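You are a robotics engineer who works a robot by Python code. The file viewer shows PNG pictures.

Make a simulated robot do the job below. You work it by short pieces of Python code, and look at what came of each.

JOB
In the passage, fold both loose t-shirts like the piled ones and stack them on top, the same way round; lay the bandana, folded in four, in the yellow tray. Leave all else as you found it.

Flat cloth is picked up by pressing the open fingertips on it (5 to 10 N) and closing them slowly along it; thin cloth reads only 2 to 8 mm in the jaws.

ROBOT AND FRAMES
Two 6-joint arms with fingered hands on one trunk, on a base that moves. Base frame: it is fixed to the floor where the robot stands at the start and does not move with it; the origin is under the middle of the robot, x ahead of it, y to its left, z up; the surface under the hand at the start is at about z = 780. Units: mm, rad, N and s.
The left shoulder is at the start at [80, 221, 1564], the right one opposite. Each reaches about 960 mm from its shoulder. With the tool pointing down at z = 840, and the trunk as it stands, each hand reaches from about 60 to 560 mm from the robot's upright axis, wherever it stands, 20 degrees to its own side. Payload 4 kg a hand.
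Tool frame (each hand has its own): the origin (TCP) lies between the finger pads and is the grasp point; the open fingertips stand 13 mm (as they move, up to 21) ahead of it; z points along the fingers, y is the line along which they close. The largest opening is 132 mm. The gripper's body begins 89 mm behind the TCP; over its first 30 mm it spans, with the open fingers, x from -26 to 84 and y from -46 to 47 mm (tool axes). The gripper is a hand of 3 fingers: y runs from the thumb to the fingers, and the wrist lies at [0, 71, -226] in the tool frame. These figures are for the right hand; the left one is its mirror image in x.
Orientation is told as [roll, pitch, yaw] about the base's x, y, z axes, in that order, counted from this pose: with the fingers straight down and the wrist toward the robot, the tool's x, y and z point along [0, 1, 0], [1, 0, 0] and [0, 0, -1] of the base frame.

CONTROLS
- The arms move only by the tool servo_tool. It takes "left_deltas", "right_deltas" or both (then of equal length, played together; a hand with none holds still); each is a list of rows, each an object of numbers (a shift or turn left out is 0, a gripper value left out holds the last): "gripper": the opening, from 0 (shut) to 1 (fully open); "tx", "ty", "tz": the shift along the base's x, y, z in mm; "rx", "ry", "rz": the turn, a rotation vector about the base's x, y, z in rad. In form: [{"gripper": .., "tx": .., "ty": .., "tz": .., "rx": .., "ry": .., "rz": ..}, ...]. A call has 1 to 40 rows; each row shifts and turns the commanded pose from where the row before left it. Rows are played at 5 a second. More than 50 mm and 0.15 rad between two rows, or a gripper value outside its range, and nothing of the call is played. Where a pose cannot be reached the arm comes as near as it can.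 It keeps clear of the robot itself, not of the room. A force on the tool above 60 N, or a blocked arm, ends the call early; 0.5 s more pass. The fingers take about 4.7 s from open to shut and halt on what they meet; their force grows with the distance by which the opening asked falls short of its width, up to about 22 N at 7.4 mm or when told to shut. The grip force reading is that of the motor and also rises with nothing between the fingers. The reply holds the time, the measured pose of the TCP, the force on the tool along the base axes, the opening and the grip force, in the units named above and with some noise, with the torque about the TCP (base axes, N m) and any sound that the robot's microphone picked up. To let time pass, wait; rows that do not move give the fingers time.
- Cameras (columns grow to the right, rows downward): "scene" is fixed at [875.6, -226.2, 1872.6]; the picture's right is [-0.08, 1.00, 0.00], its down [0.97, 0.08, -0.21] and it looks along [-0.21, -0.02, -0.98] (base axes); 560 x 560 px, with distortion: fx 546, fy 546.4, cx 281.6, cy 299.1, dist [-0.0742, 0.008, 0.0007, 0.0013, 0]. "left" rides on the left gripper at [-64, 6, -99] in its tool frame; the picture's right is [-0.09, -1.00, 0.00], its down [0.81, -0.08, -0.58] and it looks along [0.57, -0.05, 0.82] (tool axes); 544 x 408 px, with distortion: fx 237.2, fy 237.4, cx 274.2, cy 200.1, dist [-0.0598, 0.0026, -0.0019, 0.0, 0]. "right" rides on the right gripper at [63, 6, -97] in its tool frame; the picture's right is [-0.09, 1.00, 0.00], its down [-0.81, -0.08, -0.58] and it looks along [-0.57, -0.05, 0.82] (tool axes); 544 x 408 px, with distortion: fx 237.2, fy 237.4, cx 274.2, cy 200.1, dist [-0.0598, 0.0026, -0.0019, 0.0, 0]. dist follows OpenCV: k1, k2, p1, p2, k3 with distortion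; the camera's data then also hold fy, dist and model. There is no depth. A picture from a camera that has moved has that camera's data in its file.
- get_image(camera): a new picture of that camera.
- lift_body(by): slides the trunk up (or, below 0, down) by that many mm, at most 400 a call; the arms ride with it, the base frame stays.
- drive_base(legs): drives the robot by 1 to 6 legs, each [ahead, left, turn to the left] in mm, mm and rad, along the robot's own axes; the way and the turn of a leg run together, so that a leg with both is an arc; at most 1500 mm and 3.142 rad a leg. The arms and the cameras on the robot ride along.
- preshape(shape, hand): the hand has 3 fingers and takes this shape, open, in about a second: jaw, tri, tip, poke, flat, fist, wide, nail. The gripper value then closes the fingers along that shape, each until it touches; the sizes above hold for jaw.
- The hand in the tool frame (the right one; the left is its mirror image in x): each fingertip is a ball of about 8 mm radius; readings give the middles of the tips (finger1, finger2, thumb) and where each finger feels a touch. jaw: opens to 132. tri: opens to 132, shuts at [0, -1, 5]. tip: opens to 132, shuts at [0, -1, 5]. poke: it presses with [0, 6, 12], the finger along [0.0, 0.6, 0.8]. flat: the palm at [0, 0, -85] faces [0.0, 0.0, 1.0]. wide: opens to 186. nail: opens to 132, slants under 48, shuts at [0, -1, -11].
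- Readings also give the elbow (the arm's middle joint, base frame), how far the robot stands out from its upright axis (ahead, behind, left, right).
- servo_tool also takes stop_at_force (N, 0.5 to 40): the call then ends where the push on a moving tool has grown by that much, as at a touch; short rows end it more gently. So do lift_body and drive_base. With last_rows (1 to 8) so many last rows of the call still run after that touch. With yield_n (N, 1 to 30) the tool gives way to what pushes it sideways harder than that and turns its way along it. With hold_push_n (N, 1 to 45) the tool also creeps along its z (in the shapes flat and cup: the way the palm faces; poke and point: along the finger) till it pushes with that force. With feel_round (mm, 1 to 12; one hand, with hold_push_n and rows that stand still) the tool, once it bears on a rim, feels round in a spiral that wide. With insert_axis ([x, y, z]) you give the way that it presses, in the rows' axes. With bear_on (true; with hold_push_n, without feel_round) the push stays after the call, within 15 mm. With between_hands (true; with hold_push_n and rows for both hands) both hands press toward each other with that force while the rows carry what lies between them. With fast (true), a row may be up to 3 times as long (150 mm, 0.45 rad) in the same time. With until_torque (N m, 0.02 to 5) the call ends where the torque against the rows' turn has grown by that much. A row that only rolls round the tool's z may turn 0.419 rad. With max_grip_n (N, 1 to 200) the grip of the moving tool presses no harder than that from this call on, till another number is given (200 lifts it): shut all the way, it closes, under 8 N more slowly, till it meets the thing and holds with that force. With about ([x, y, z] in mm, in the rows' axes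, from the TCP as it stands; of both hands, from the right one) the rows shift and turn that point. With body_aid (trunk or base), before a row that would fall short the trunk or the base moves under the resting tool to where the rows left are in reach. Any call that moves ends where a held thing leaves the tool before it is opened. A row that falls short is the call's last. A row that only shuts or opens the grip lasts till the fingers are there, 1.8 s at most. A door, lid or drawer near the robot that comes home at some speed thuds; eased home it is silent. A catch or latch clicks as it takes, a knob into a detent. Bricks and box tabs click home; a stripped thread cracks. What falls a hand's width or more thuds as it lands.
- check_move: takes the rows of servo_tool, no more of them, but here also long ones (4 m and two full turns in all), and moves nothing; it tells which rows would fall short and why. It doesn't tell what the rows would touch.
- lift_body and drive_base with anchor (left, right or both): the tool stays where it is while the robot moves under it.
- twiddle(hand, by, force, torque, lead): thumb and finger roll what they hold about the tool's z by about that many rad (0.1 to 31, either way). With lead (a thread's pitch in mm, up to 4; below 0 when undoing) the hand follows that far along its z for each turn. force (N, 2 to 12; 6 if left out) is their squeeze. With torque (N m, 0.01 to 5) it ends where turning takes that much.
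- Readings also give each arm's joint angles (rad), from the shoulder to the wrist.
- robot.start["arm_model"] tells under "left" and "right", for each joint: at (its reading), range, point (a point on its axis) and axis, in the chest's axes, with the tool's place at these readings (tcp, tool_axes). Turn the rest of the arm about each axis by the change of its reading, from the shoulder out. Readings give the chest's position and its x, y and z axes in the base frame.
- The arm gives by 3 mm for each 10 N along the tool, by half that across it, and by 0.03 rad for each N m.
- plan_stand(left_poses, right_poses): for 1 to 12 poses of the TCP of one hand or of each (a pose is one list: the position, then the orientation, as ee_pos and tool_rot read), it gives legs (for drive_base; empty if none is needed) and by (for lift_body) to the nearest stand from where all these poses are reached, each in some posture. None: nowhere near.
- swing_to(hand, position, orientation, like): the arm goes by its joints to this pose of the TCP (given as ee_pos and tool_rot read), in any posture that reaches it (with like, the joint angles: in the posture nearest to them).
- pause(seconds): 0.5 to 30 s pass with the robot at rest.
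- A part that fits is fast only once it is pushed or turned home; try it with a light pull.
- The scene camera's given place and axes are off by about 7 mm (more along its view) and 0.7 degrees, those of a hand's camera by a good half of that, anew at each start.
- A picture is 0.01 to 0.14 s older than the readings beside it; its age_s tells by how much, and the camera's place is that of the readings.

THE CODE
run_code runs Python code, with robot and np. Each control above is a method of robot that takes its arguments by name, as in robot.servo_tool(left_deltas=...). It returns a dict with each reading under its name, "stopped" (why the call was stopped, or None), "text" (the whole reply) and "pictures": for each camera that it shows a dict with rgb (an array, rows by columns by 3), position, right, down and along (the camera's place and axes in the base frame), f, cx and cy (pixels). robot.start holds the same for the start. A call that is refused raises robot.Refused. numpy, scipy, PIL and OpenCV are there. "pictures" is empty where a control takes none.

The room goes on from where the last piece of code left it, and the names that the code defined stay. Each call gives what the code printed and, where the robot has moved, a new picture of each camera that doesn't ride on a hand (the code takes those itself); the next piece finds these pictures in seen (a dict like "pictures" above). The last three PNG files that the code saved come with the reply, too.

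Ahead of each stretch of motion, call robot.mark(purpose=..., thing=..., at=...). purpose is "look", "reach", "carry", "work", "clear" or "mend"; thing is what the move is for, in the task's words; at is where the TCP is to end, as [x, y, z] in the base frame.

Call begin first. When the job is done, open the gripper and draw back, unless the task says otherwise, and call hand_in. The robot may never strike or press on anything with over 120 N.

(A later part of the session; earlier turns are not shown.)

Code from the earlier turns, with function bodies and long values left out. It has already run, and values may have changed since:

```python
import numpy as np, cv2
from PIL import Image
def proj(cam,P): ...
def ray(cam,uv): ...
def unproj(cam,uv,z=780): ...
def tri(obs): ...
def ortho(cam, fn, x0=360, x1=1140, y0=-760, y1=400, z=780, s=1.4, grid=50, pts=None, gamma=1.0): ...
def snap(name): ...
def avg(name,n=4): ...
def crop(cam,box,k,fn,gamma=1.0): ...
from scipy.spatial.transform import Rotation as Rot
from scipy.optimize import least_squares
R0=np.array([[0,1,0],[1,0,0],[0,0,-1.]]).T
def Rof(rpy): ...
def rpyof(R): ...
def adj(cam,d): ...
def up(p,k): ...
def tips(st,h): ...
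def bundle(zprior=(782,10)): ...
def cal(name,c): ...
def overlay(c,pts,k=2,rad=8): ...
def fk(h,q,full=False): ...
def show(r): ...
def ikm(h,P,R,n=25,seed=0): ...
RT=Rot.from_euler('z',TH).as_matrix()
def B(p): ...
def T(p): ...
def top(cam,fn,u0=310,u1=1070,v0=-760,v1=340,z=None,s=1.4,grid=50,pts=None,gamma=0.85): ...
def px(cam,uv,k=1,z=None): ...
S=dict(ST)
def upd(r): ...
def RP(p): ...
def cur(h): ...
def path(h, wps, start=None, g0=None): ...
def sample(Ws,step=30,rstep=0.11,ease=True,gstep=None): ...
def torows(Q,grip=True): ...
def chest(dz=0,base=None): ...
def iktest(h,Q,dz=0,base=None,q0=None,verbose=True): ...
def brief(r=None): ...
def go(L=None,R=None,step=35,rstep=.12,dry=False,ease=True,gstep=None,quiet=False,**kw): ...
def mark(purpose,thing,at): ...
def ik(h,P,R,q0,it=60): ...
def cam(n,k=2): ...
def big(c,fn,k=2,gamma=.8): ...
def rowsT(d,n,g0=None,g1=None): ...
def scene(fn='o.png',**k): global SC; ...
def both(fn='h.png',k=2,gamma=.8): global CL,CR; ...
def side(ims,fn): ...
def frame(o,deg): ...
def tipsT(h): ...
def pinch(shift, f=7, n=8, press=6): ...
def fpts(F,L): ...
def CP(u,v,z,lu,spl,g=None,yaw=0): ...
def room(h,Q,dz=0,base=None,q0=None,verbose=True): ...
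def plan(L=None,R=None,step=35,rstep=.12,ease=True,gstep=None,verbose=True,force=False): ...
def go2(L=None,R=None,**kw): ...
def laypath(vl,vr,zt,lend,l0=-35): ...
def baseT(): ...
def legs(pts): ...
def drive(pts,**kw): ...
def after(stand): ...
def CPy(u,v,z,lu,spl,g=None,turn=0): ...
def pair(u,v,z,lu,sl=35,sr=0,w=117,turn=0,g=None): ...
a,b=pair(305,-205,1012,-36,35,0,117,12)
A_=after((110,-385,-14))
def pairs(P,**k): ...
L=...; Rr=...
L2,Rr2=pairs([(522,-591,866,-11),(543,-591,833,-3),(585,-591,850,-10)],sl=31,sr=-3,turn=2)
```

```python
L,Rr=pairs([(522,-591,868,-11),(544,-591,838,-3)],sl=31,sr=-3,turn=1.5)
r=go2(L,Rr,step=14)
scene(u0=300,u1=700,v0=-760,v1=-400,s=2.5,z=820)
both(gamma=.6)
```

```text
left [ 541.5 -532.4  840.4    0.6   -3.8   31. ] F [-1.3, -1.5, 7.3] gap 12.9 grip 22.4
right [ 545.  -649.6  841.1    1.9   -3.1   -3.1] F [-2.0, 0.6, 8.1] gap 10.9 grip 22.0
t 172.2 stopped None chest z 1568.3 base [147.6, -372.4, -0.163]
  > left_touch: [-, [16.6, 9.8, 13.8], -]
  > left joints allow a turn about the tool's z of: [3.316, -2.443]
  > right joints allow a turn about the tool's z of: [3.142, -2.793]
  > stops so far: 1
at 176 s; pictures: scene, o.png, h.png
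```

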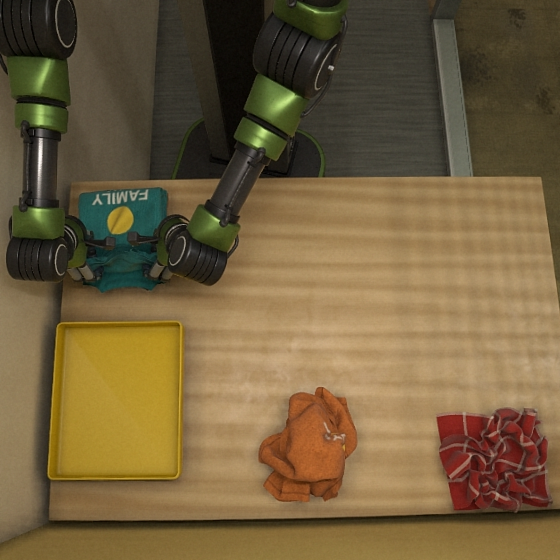

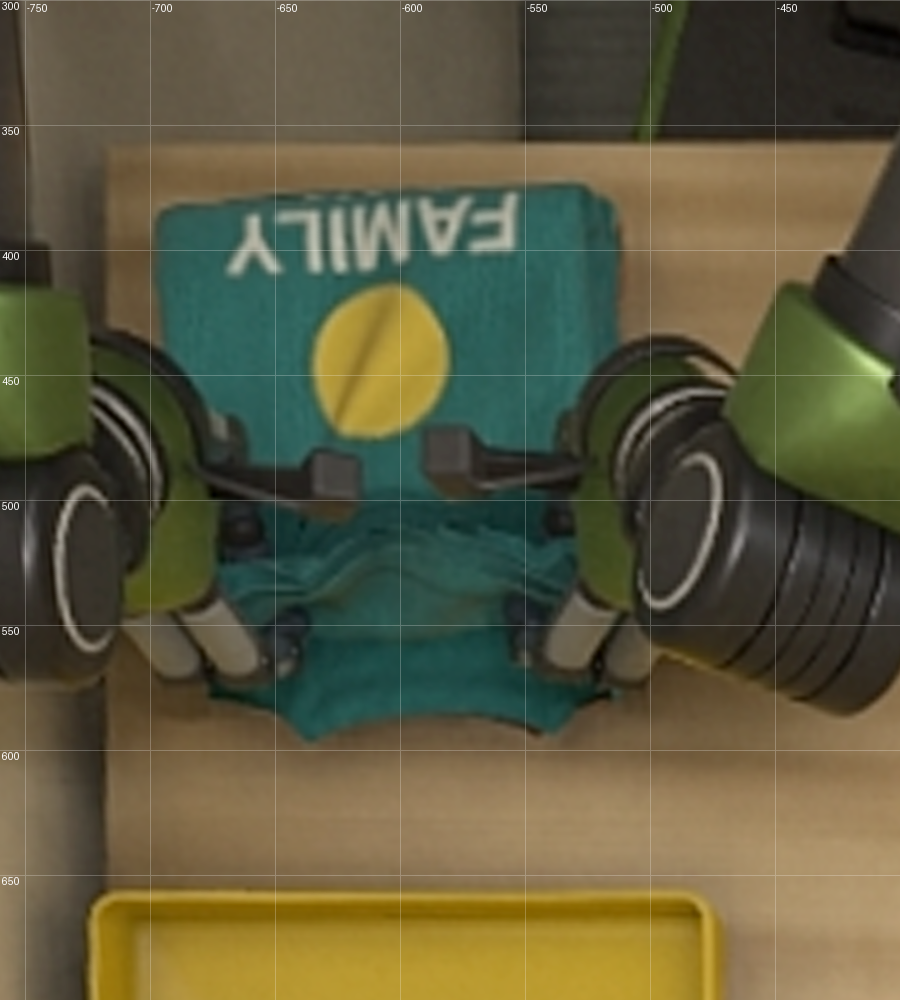

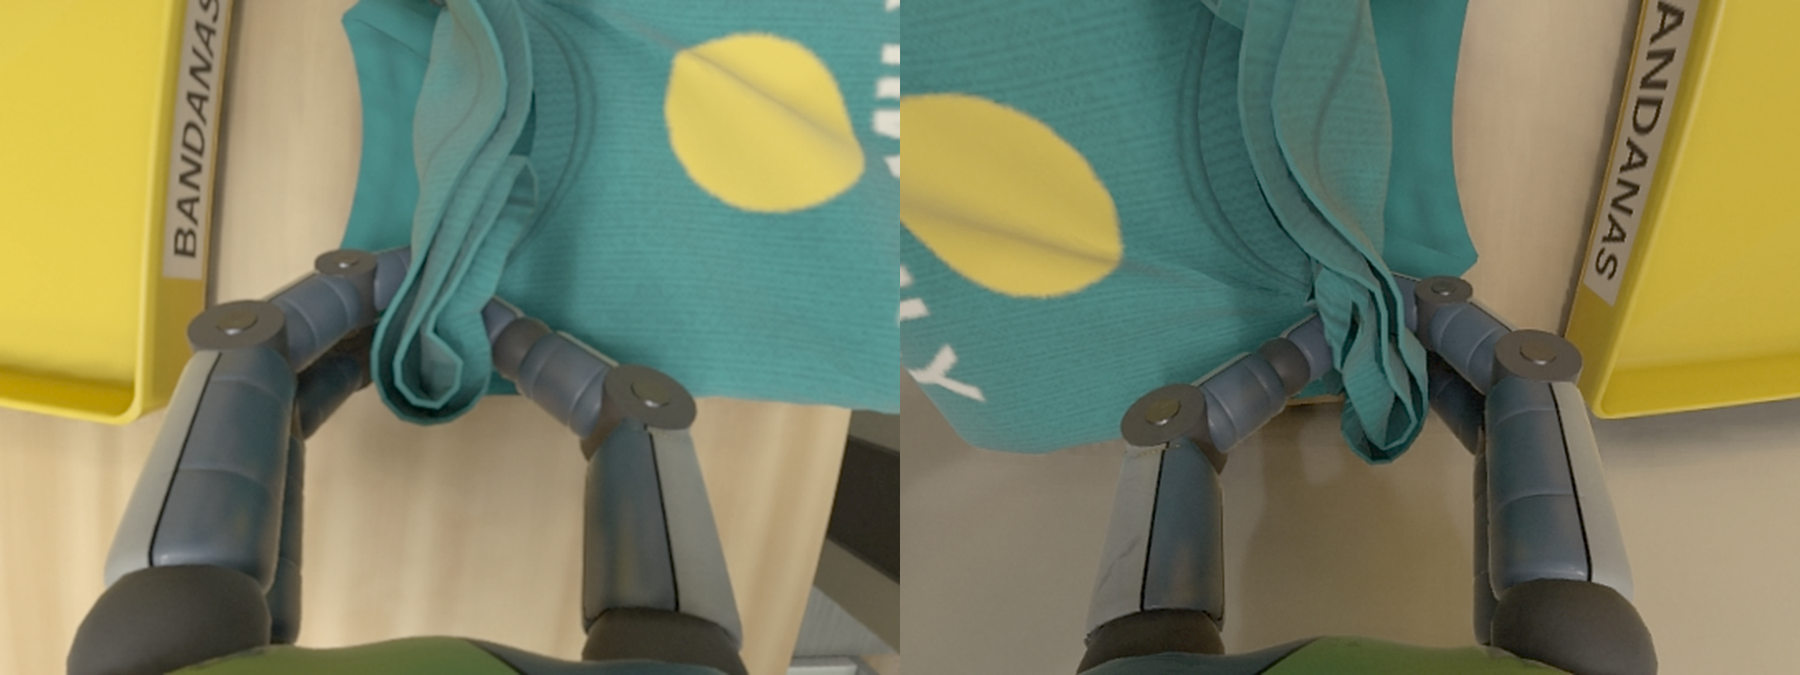

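```python
mark('clear','teal t-shirt',[590,-591,875])
L,Rr=pairs([(547,-591,847,-2)],sl=31,sr=-3,turn=1.5,g=4)
L2,Rr2=pairs([(553,-591,850,-2)],sl=31,sr=-3,turn=1.5,g=34)
r=go2(L+L2,Rr+Rr2,step=10)
scene(u0=300,u1=700,v0=-760,v1=-400,s=2.5,z=832)
both(gamma=.6)
```

```text
left [ 552.  -532.1  847.8    1.1   -2.8   30.9] F [0.6, -1.2, 0.2] gap 33.3 grip 0.0
right [ 555.2 -649.3  846.8    1.4   -1.8   -2.7] F [0.4, 0.1, 0.2] gap 22.4 grip 0.3
t 180.8 stopped None chest z 1568.0 base [147.7, -372.4, -0.163]
  > left joints allow a turn about the tool's z of: [3.316, -2.443]
  > right joints allow a turn about the tool's z of: [3.142, -2.793]
  > stops so far: 1
at 182 s; pictures: scene, o.png, h.png
```

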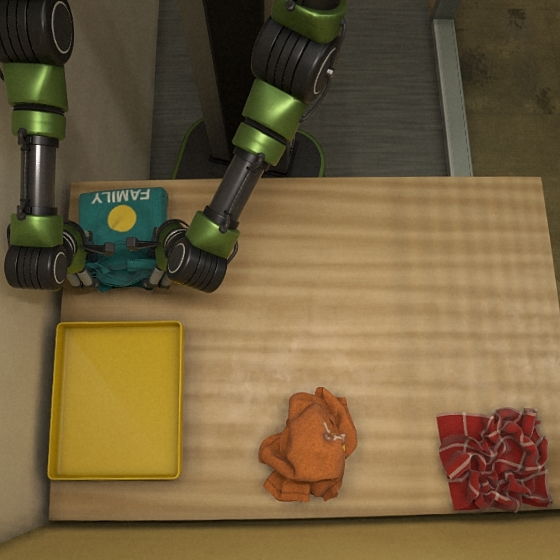

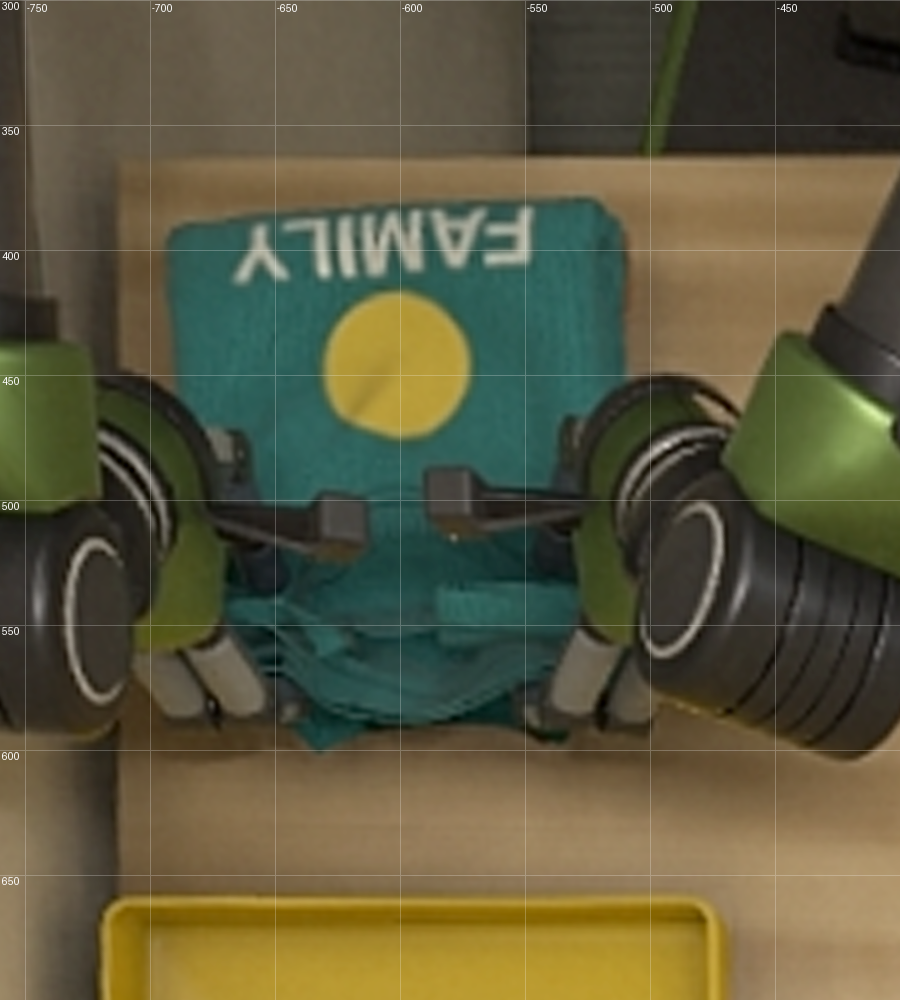

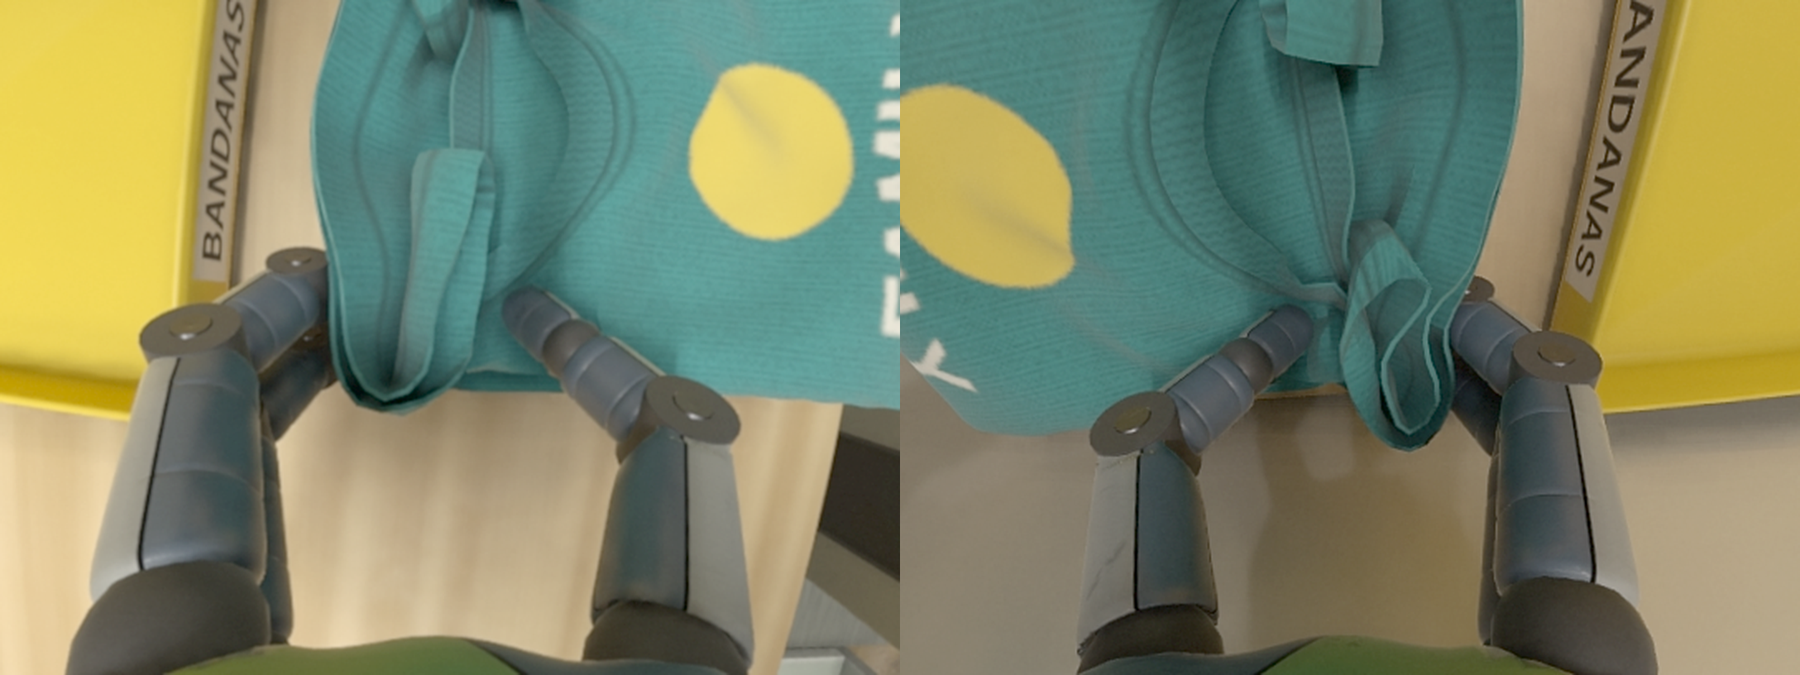

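```python
L,Rr=pairs([(570,-591,850,-4)],sl=31,sr=-3,turn=1,g=55)
L2,Rr2=pairs([(604,-591,853,-10)],sl=31,sr=-3,turn=1,g=58)
print(plan(L+L2,Rr+Rr2,step=9))
r=go2(L+L2,Rr+Rr2,step=9)
print(tipsT('left').round(1),tipsT('right').round(1))
scene(u0=300,u1=700,v0=-760,v1=-400,s=2.5,z=832)
both(gamma=.6)
```

```text
10 rows every row is in reach
left OK bad [] elbow v -265..-258 u 357..376 z>1214 | wrist v -416..-414 u 612..637 z>1044 | cam v>-550 | j3>0.86 j5<1.58 j6<0.21
right OK bad [] elbow v -633..-632 u 316..331 z>1236 | wrist v -661..-658 u 619..636 z>1074 | cam v>-575 | j3>0.75 j5<1.86 j6<0.13
True
left [ 602.8 -532.9  853.5   -1.8   -9.2   30.8] F [0.5, -1.1, 0.2] gap 57.1 grip 0.0
right [ 604.8 -649.5  853.7    1.1  -10.    -3.1] F [-0.5, 0.4, 0.2] gap 58.1 grip 0.1
t 184.0 stopped None chest z 1568.0 base [147.7, -372.4, -0.163]
  > left joints allow a turn about the tool's z of: [3.316, -2.618]
  > right joints allow a turn about the tool's z of: [3.142, -2.793]
  > stops so far: 1
[[ 638.9 -545.   861.2]
 [ 639.3 -524.2  848.8]
 [ 566.7 -535.7  843.7]] [[ 641.8 -637.   855.7]
 [ 642.3 -660.1  853.6]
 [ 566.3 -649.6  842. ]]
at 184 s; pictures: scene, o.png, h.png
```

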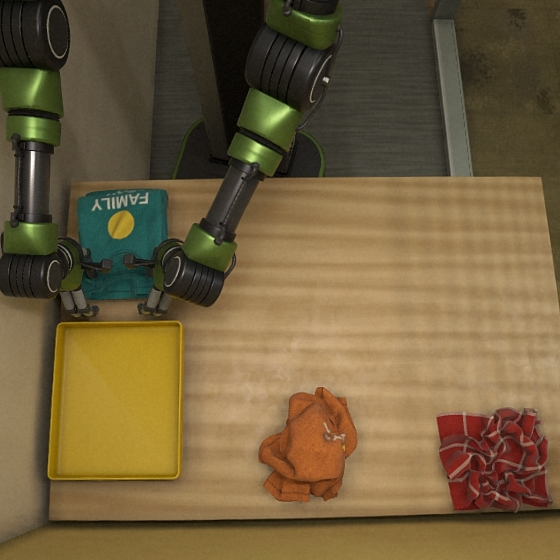

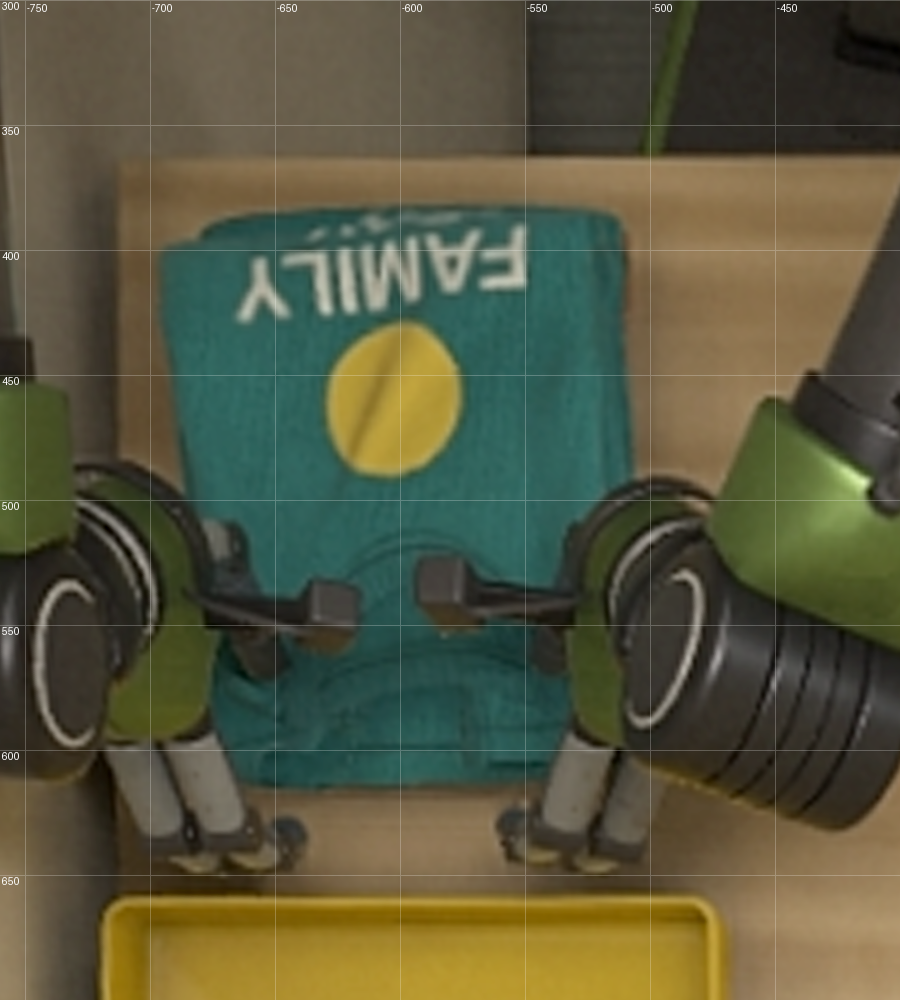

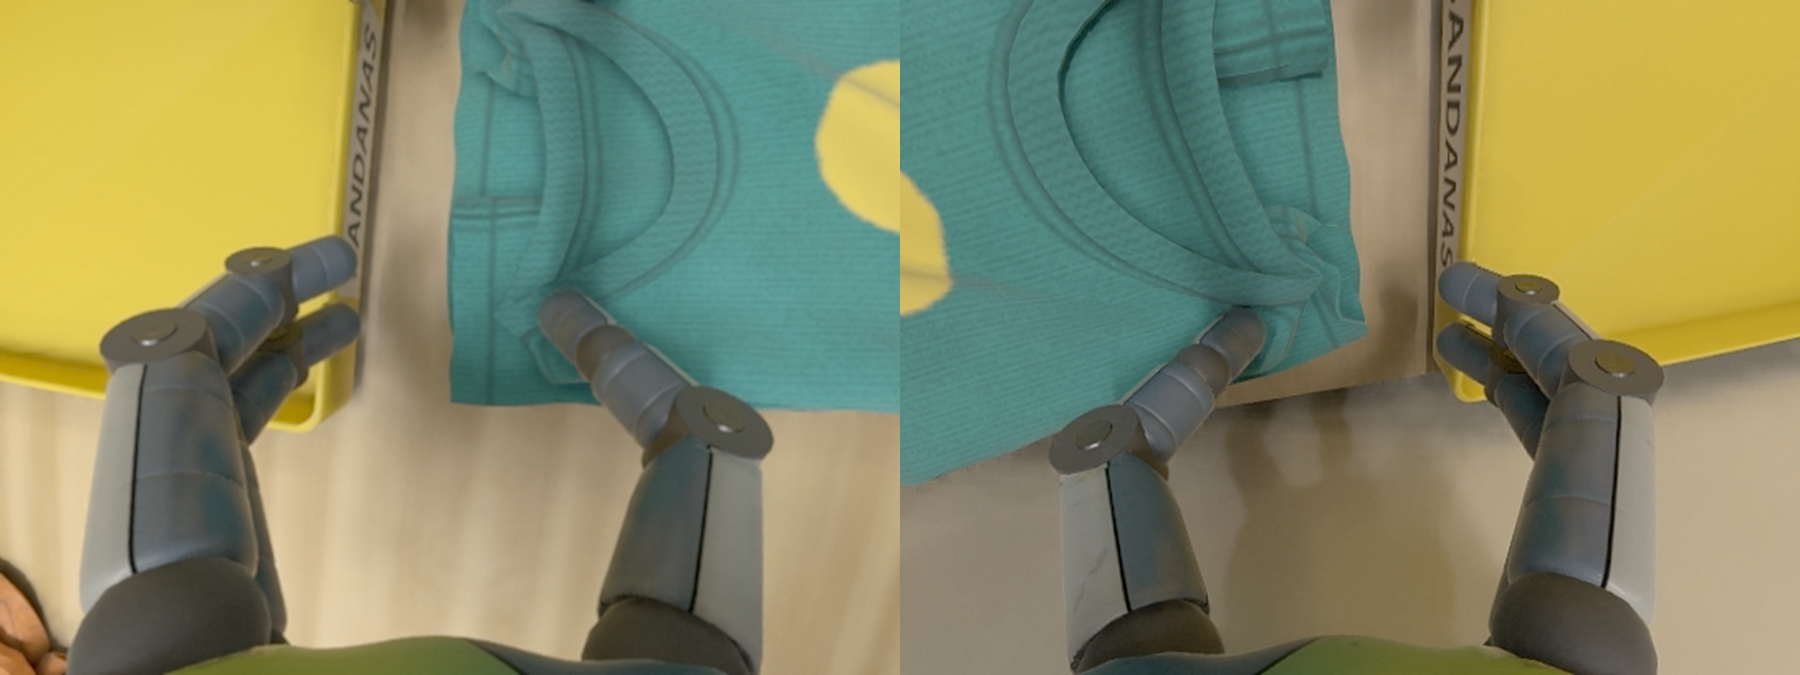

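```python
L=[CP(603,-533,880,-12,30,58),CP(600,-400,950,-25,20,50),CP(590,-190,970,-38,5,45)]
Rr=[CP(605,-649,880,-12,-3,58),CP(590,-570,950,-28,0,50),CP(580,-400,970,-38,-3,45)]
print(plan(L,Rr,step=42))
r=go2(L,Rr,step=42)
scene(u0=300,u1=700,v0=-760,v1=-400,s=2.5,z=832)
both(gamma=.7)
```

```text
12 rows every row is in reach
left OK bad [] elbow v -266..-180 u 164..377 z>1189 | wrist v -420..-170 u 507..638 z>1056 | cam v>-551 | j3>0.85 j5<1.79 j6<0.30
right OK bad [] elbow v -634..-581 u 186..330 z>1193 | wrist v -661..-412 u 497..635 z>1088 | cam v>-575 | j3>0.76 j5<1.89 j6<0.49
True
left [ 589.4 -189.3  969.6   -1.6  -37.8    5.3] F [1.2, -2.5, 1.7] gap 45.9 grip 0.1
right [ 579.8 -399.8  969.7    1.1  -37.9   -3.2] F [-0.9, 0.7, 0.8] gap 45.6 grip 0.1
t 187.3 stopped None chest z 1568.0 base [147.7, -372.4, -0.163]
  > left joints allow a turn about the tool's z of: [2.793, -1.92]
  > right joints allow a turn about the tool's z of: [2.269, -3.491]
  > stops so far: 1
at 187 s; pictures: scene, o.png, h.png
```

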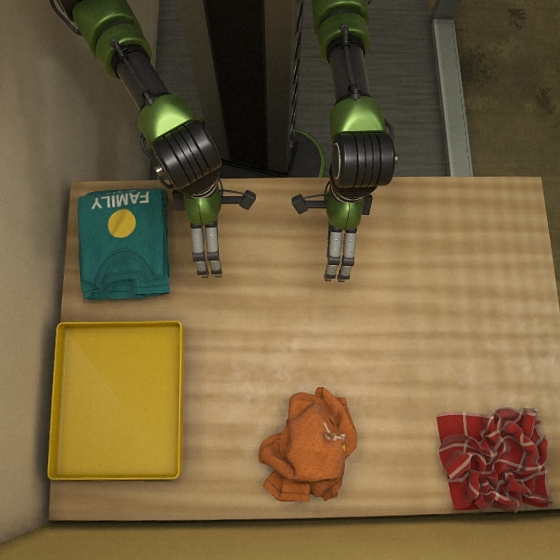

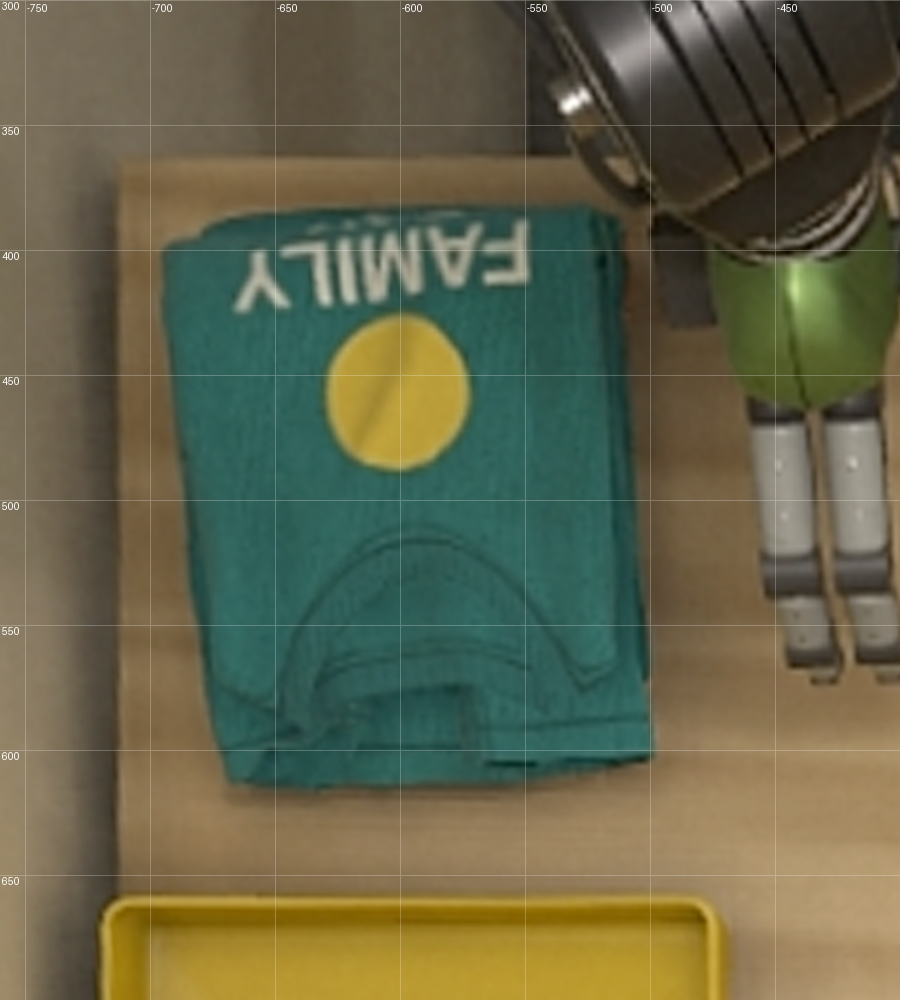

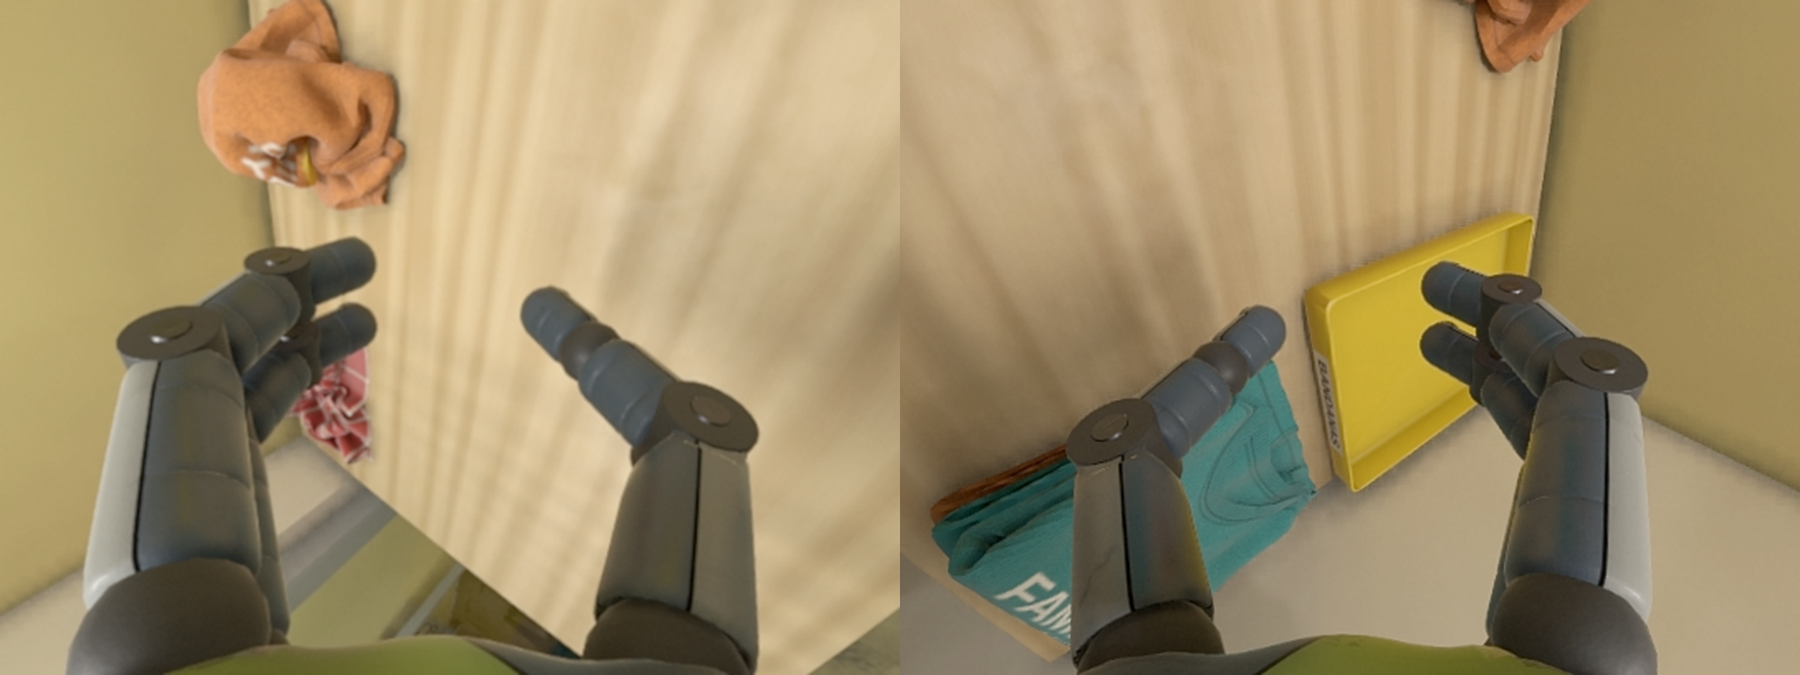

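```python
SC=cam('scene',10);CL=cam('left',6)
def enh(I,lo=None,hi=None):
    a=np.asarray(I).astype(np.float32);g=a[...,0]*.5+a[...,1]*.4+a[...,2]*.1
    b=cv2.GaussianBlur(g,(0,0),18);o=np.clip(a*((1+1.2*(g-b)/(b+10))[...,None])*1.1,0,255)
    return Image.fromarray(o.astype(np.uint8))
enh(top(SC,None,770,1020,-350,-110,z=790,s=5,grid=20)).save('a.png')
enh(crop(CL,(105,0,260,135),8,None,.9)).save('b.png')
```

```text
at 187 s; pictures: a.png, b.png
```

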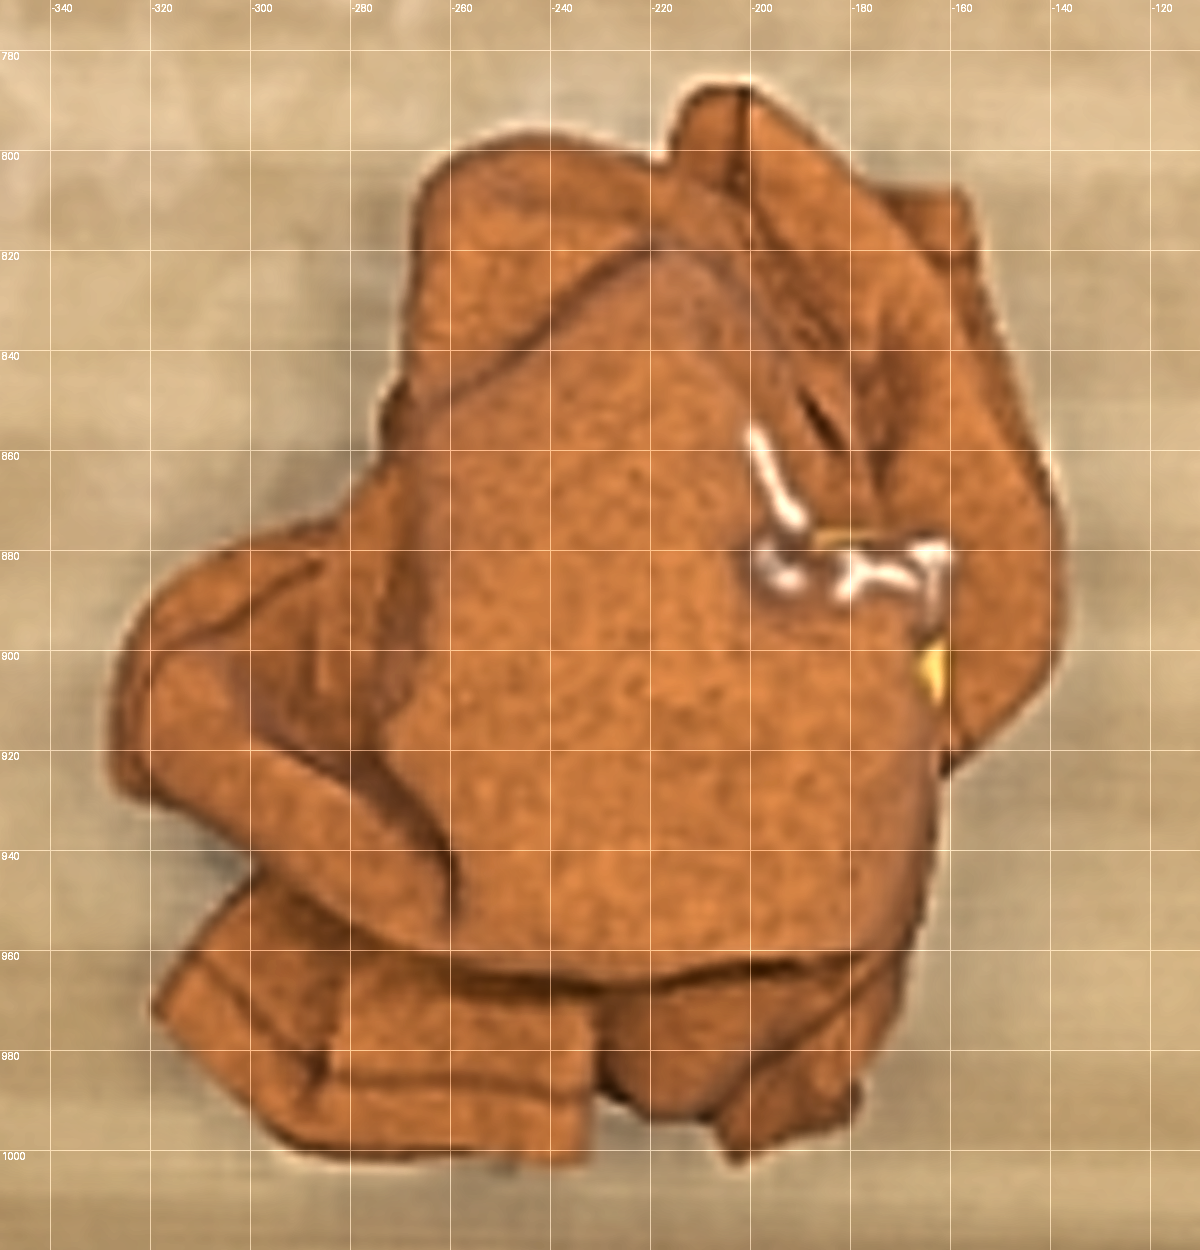

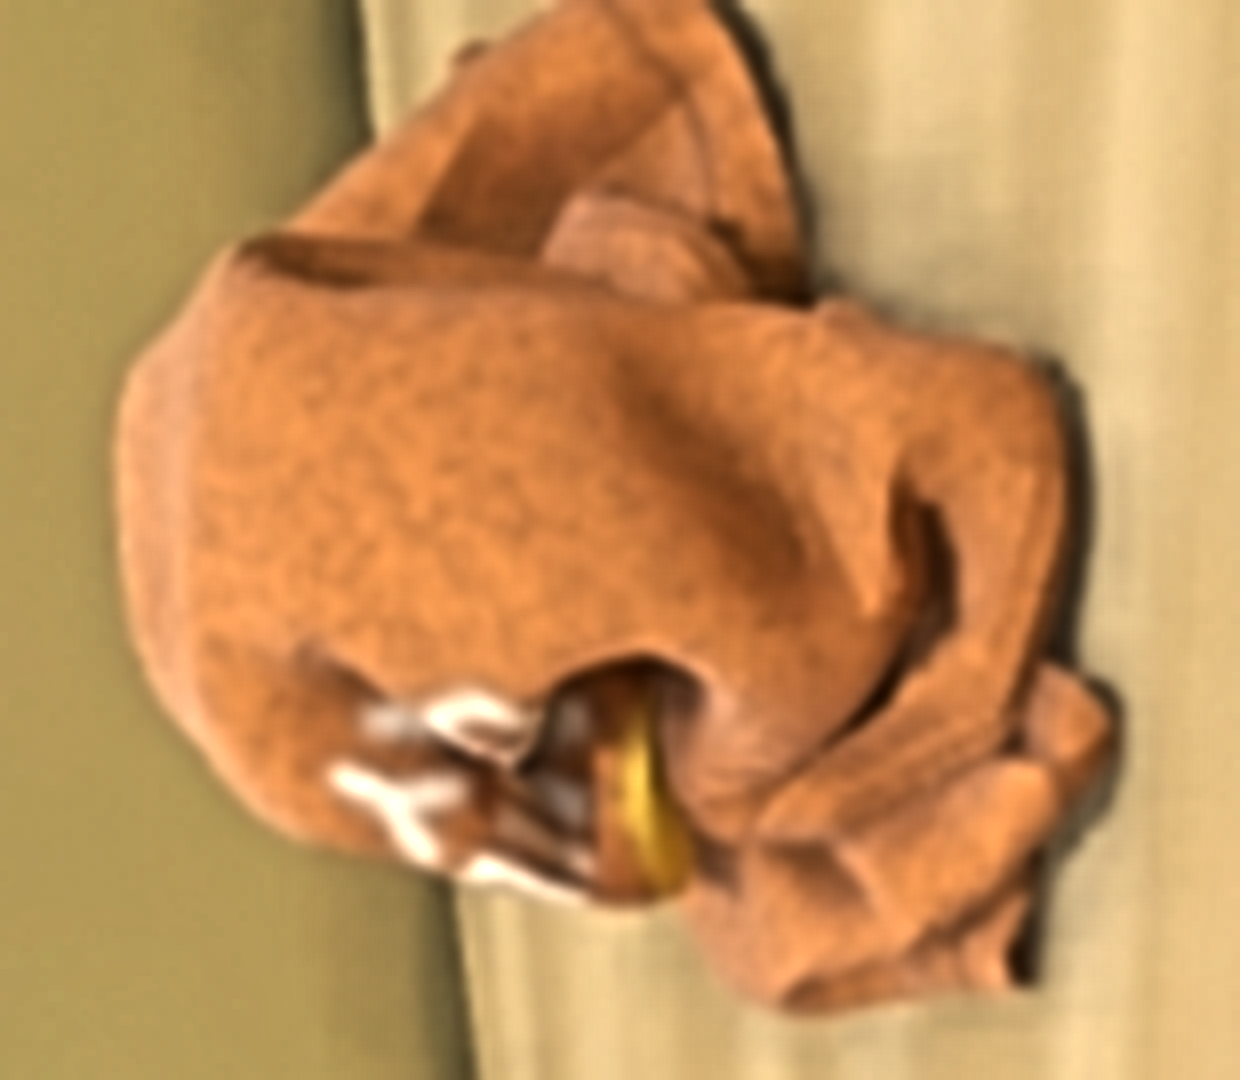

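```python
mark('reach','orange t-shirt',[880,-230,900])
print(after((200,-320,0)))
r=drive([(200,-320,0)])
a=cur('left');b=cur('right')
L=[CP(790,-110,1070,-45,30,45)];Rr=[CP(790,-350,1070,-45,-30,45)]
print(plan(L,Rr,step=40))
```

```text
{'left elbow': array([ 200., -124., 1198.]), 'left tcp': array([612., -15., 970.]), 'right elbow': array([ 328., -491., 1196.]), 'right tcp': array([ 654., -221.,  970.])}
left [609.7 -13.6 970.   12.8 -37.9  -4.3] F [1.9, -2.1, 1.6] gap 45.9 grip 0.1
right [ 652.3 -219.6  969.9   15.5  -35.9  -12.6] F [-1.2, 1.2, 0.9] gap 45.6 grip 0.0
t 189.3 stopped None chest z 1568.0 base [224.1, -300.9, 0.09]
  > stops so far: 1
base (table frame) [ 197.6 -318.9    0.3]
9 rows every row is in reach
left OK bad [] elbow v -122..-75 u 198..371 z>1189 | wrist v -15..3 u 525..702 z>1191 | cam v>-129 | j3>1.67 j5<1.91 j6<0.47
right OK bad [] elbow v -523..-490 u 325..368 z>1194 | wrist v -463..-252 u 575..702 z>1191 | cam v>-331 | j3>1.57 j5<1.74 j6<0.48
True
at 189 s; pictures: scene
```

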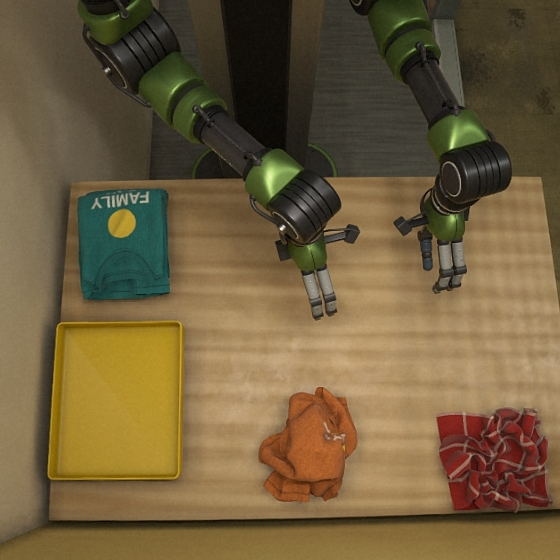

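```python
L=[CP(815,-85,1055,-36,38,45)];Rr=[CP(860,-385,1055,-36,-42,45)]
print(plan(L,Rr,step=42))
r=go2(L,Rr,step=42)
r=upd(robot.lift_body(by=-170));brief()
CL=cam('left',4);CR=cam('right',4)
enh(big(CL,None,3,.85)).save('a.png');enh(big(CR,None,3,.85)).save('b.png')
```

```text
10 rows every row is in reach
left OK bad [] elbow v -122..-47 u 198..439 z>1189 | wrist v -15..54 u 525..768 z>1191 | cam v>-98 | j3>1.32 j5<2.01 j6<0.59
right OK bad [] elbow v -538..-490 u 326..475 z>1196 | wrist v -536..-252 u 575..819 z>1191 | cam v>-392 | j3>1.17 j5<1.81 j6<0.48
True
left [ 815.6  -84.7 1054.5  -12.7  -30.4   40.2] F [1.9, -1.3, 0.5] gap 45.9 grip 0.1
right [ 860.4 -384.8 1055.    13.9  -29.   -44.2] F [-1.6, 0.0, 1.3] gap 45.6 grip 0.0
t 191.8 stopped None chest z 1568.0 base [224.1, -300.9, 0.09]
  > left joints allow a turn about the tool's z of: [2.443, 0.0]
  > right joints allow a turn about the tool's z of: [3.316, -2.618]
  > stops so far: 1
left [816.1 -84.5 885.4 -12.7 -30.5  40.1] F [2.3, -1.0, 0.2] gap 45.9 grip 0.0
right [ 860.5 -384.7  885.4   13.9  -29.   -44.2] F [-1.5, 0.5, 1.1] gap 45.6 grip 0.0
t 194.4 stopped None chest z 1398.1 base [224.1, -300.9, 0.09]
at 194 s; pictures: scene, a.png, b.png
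```

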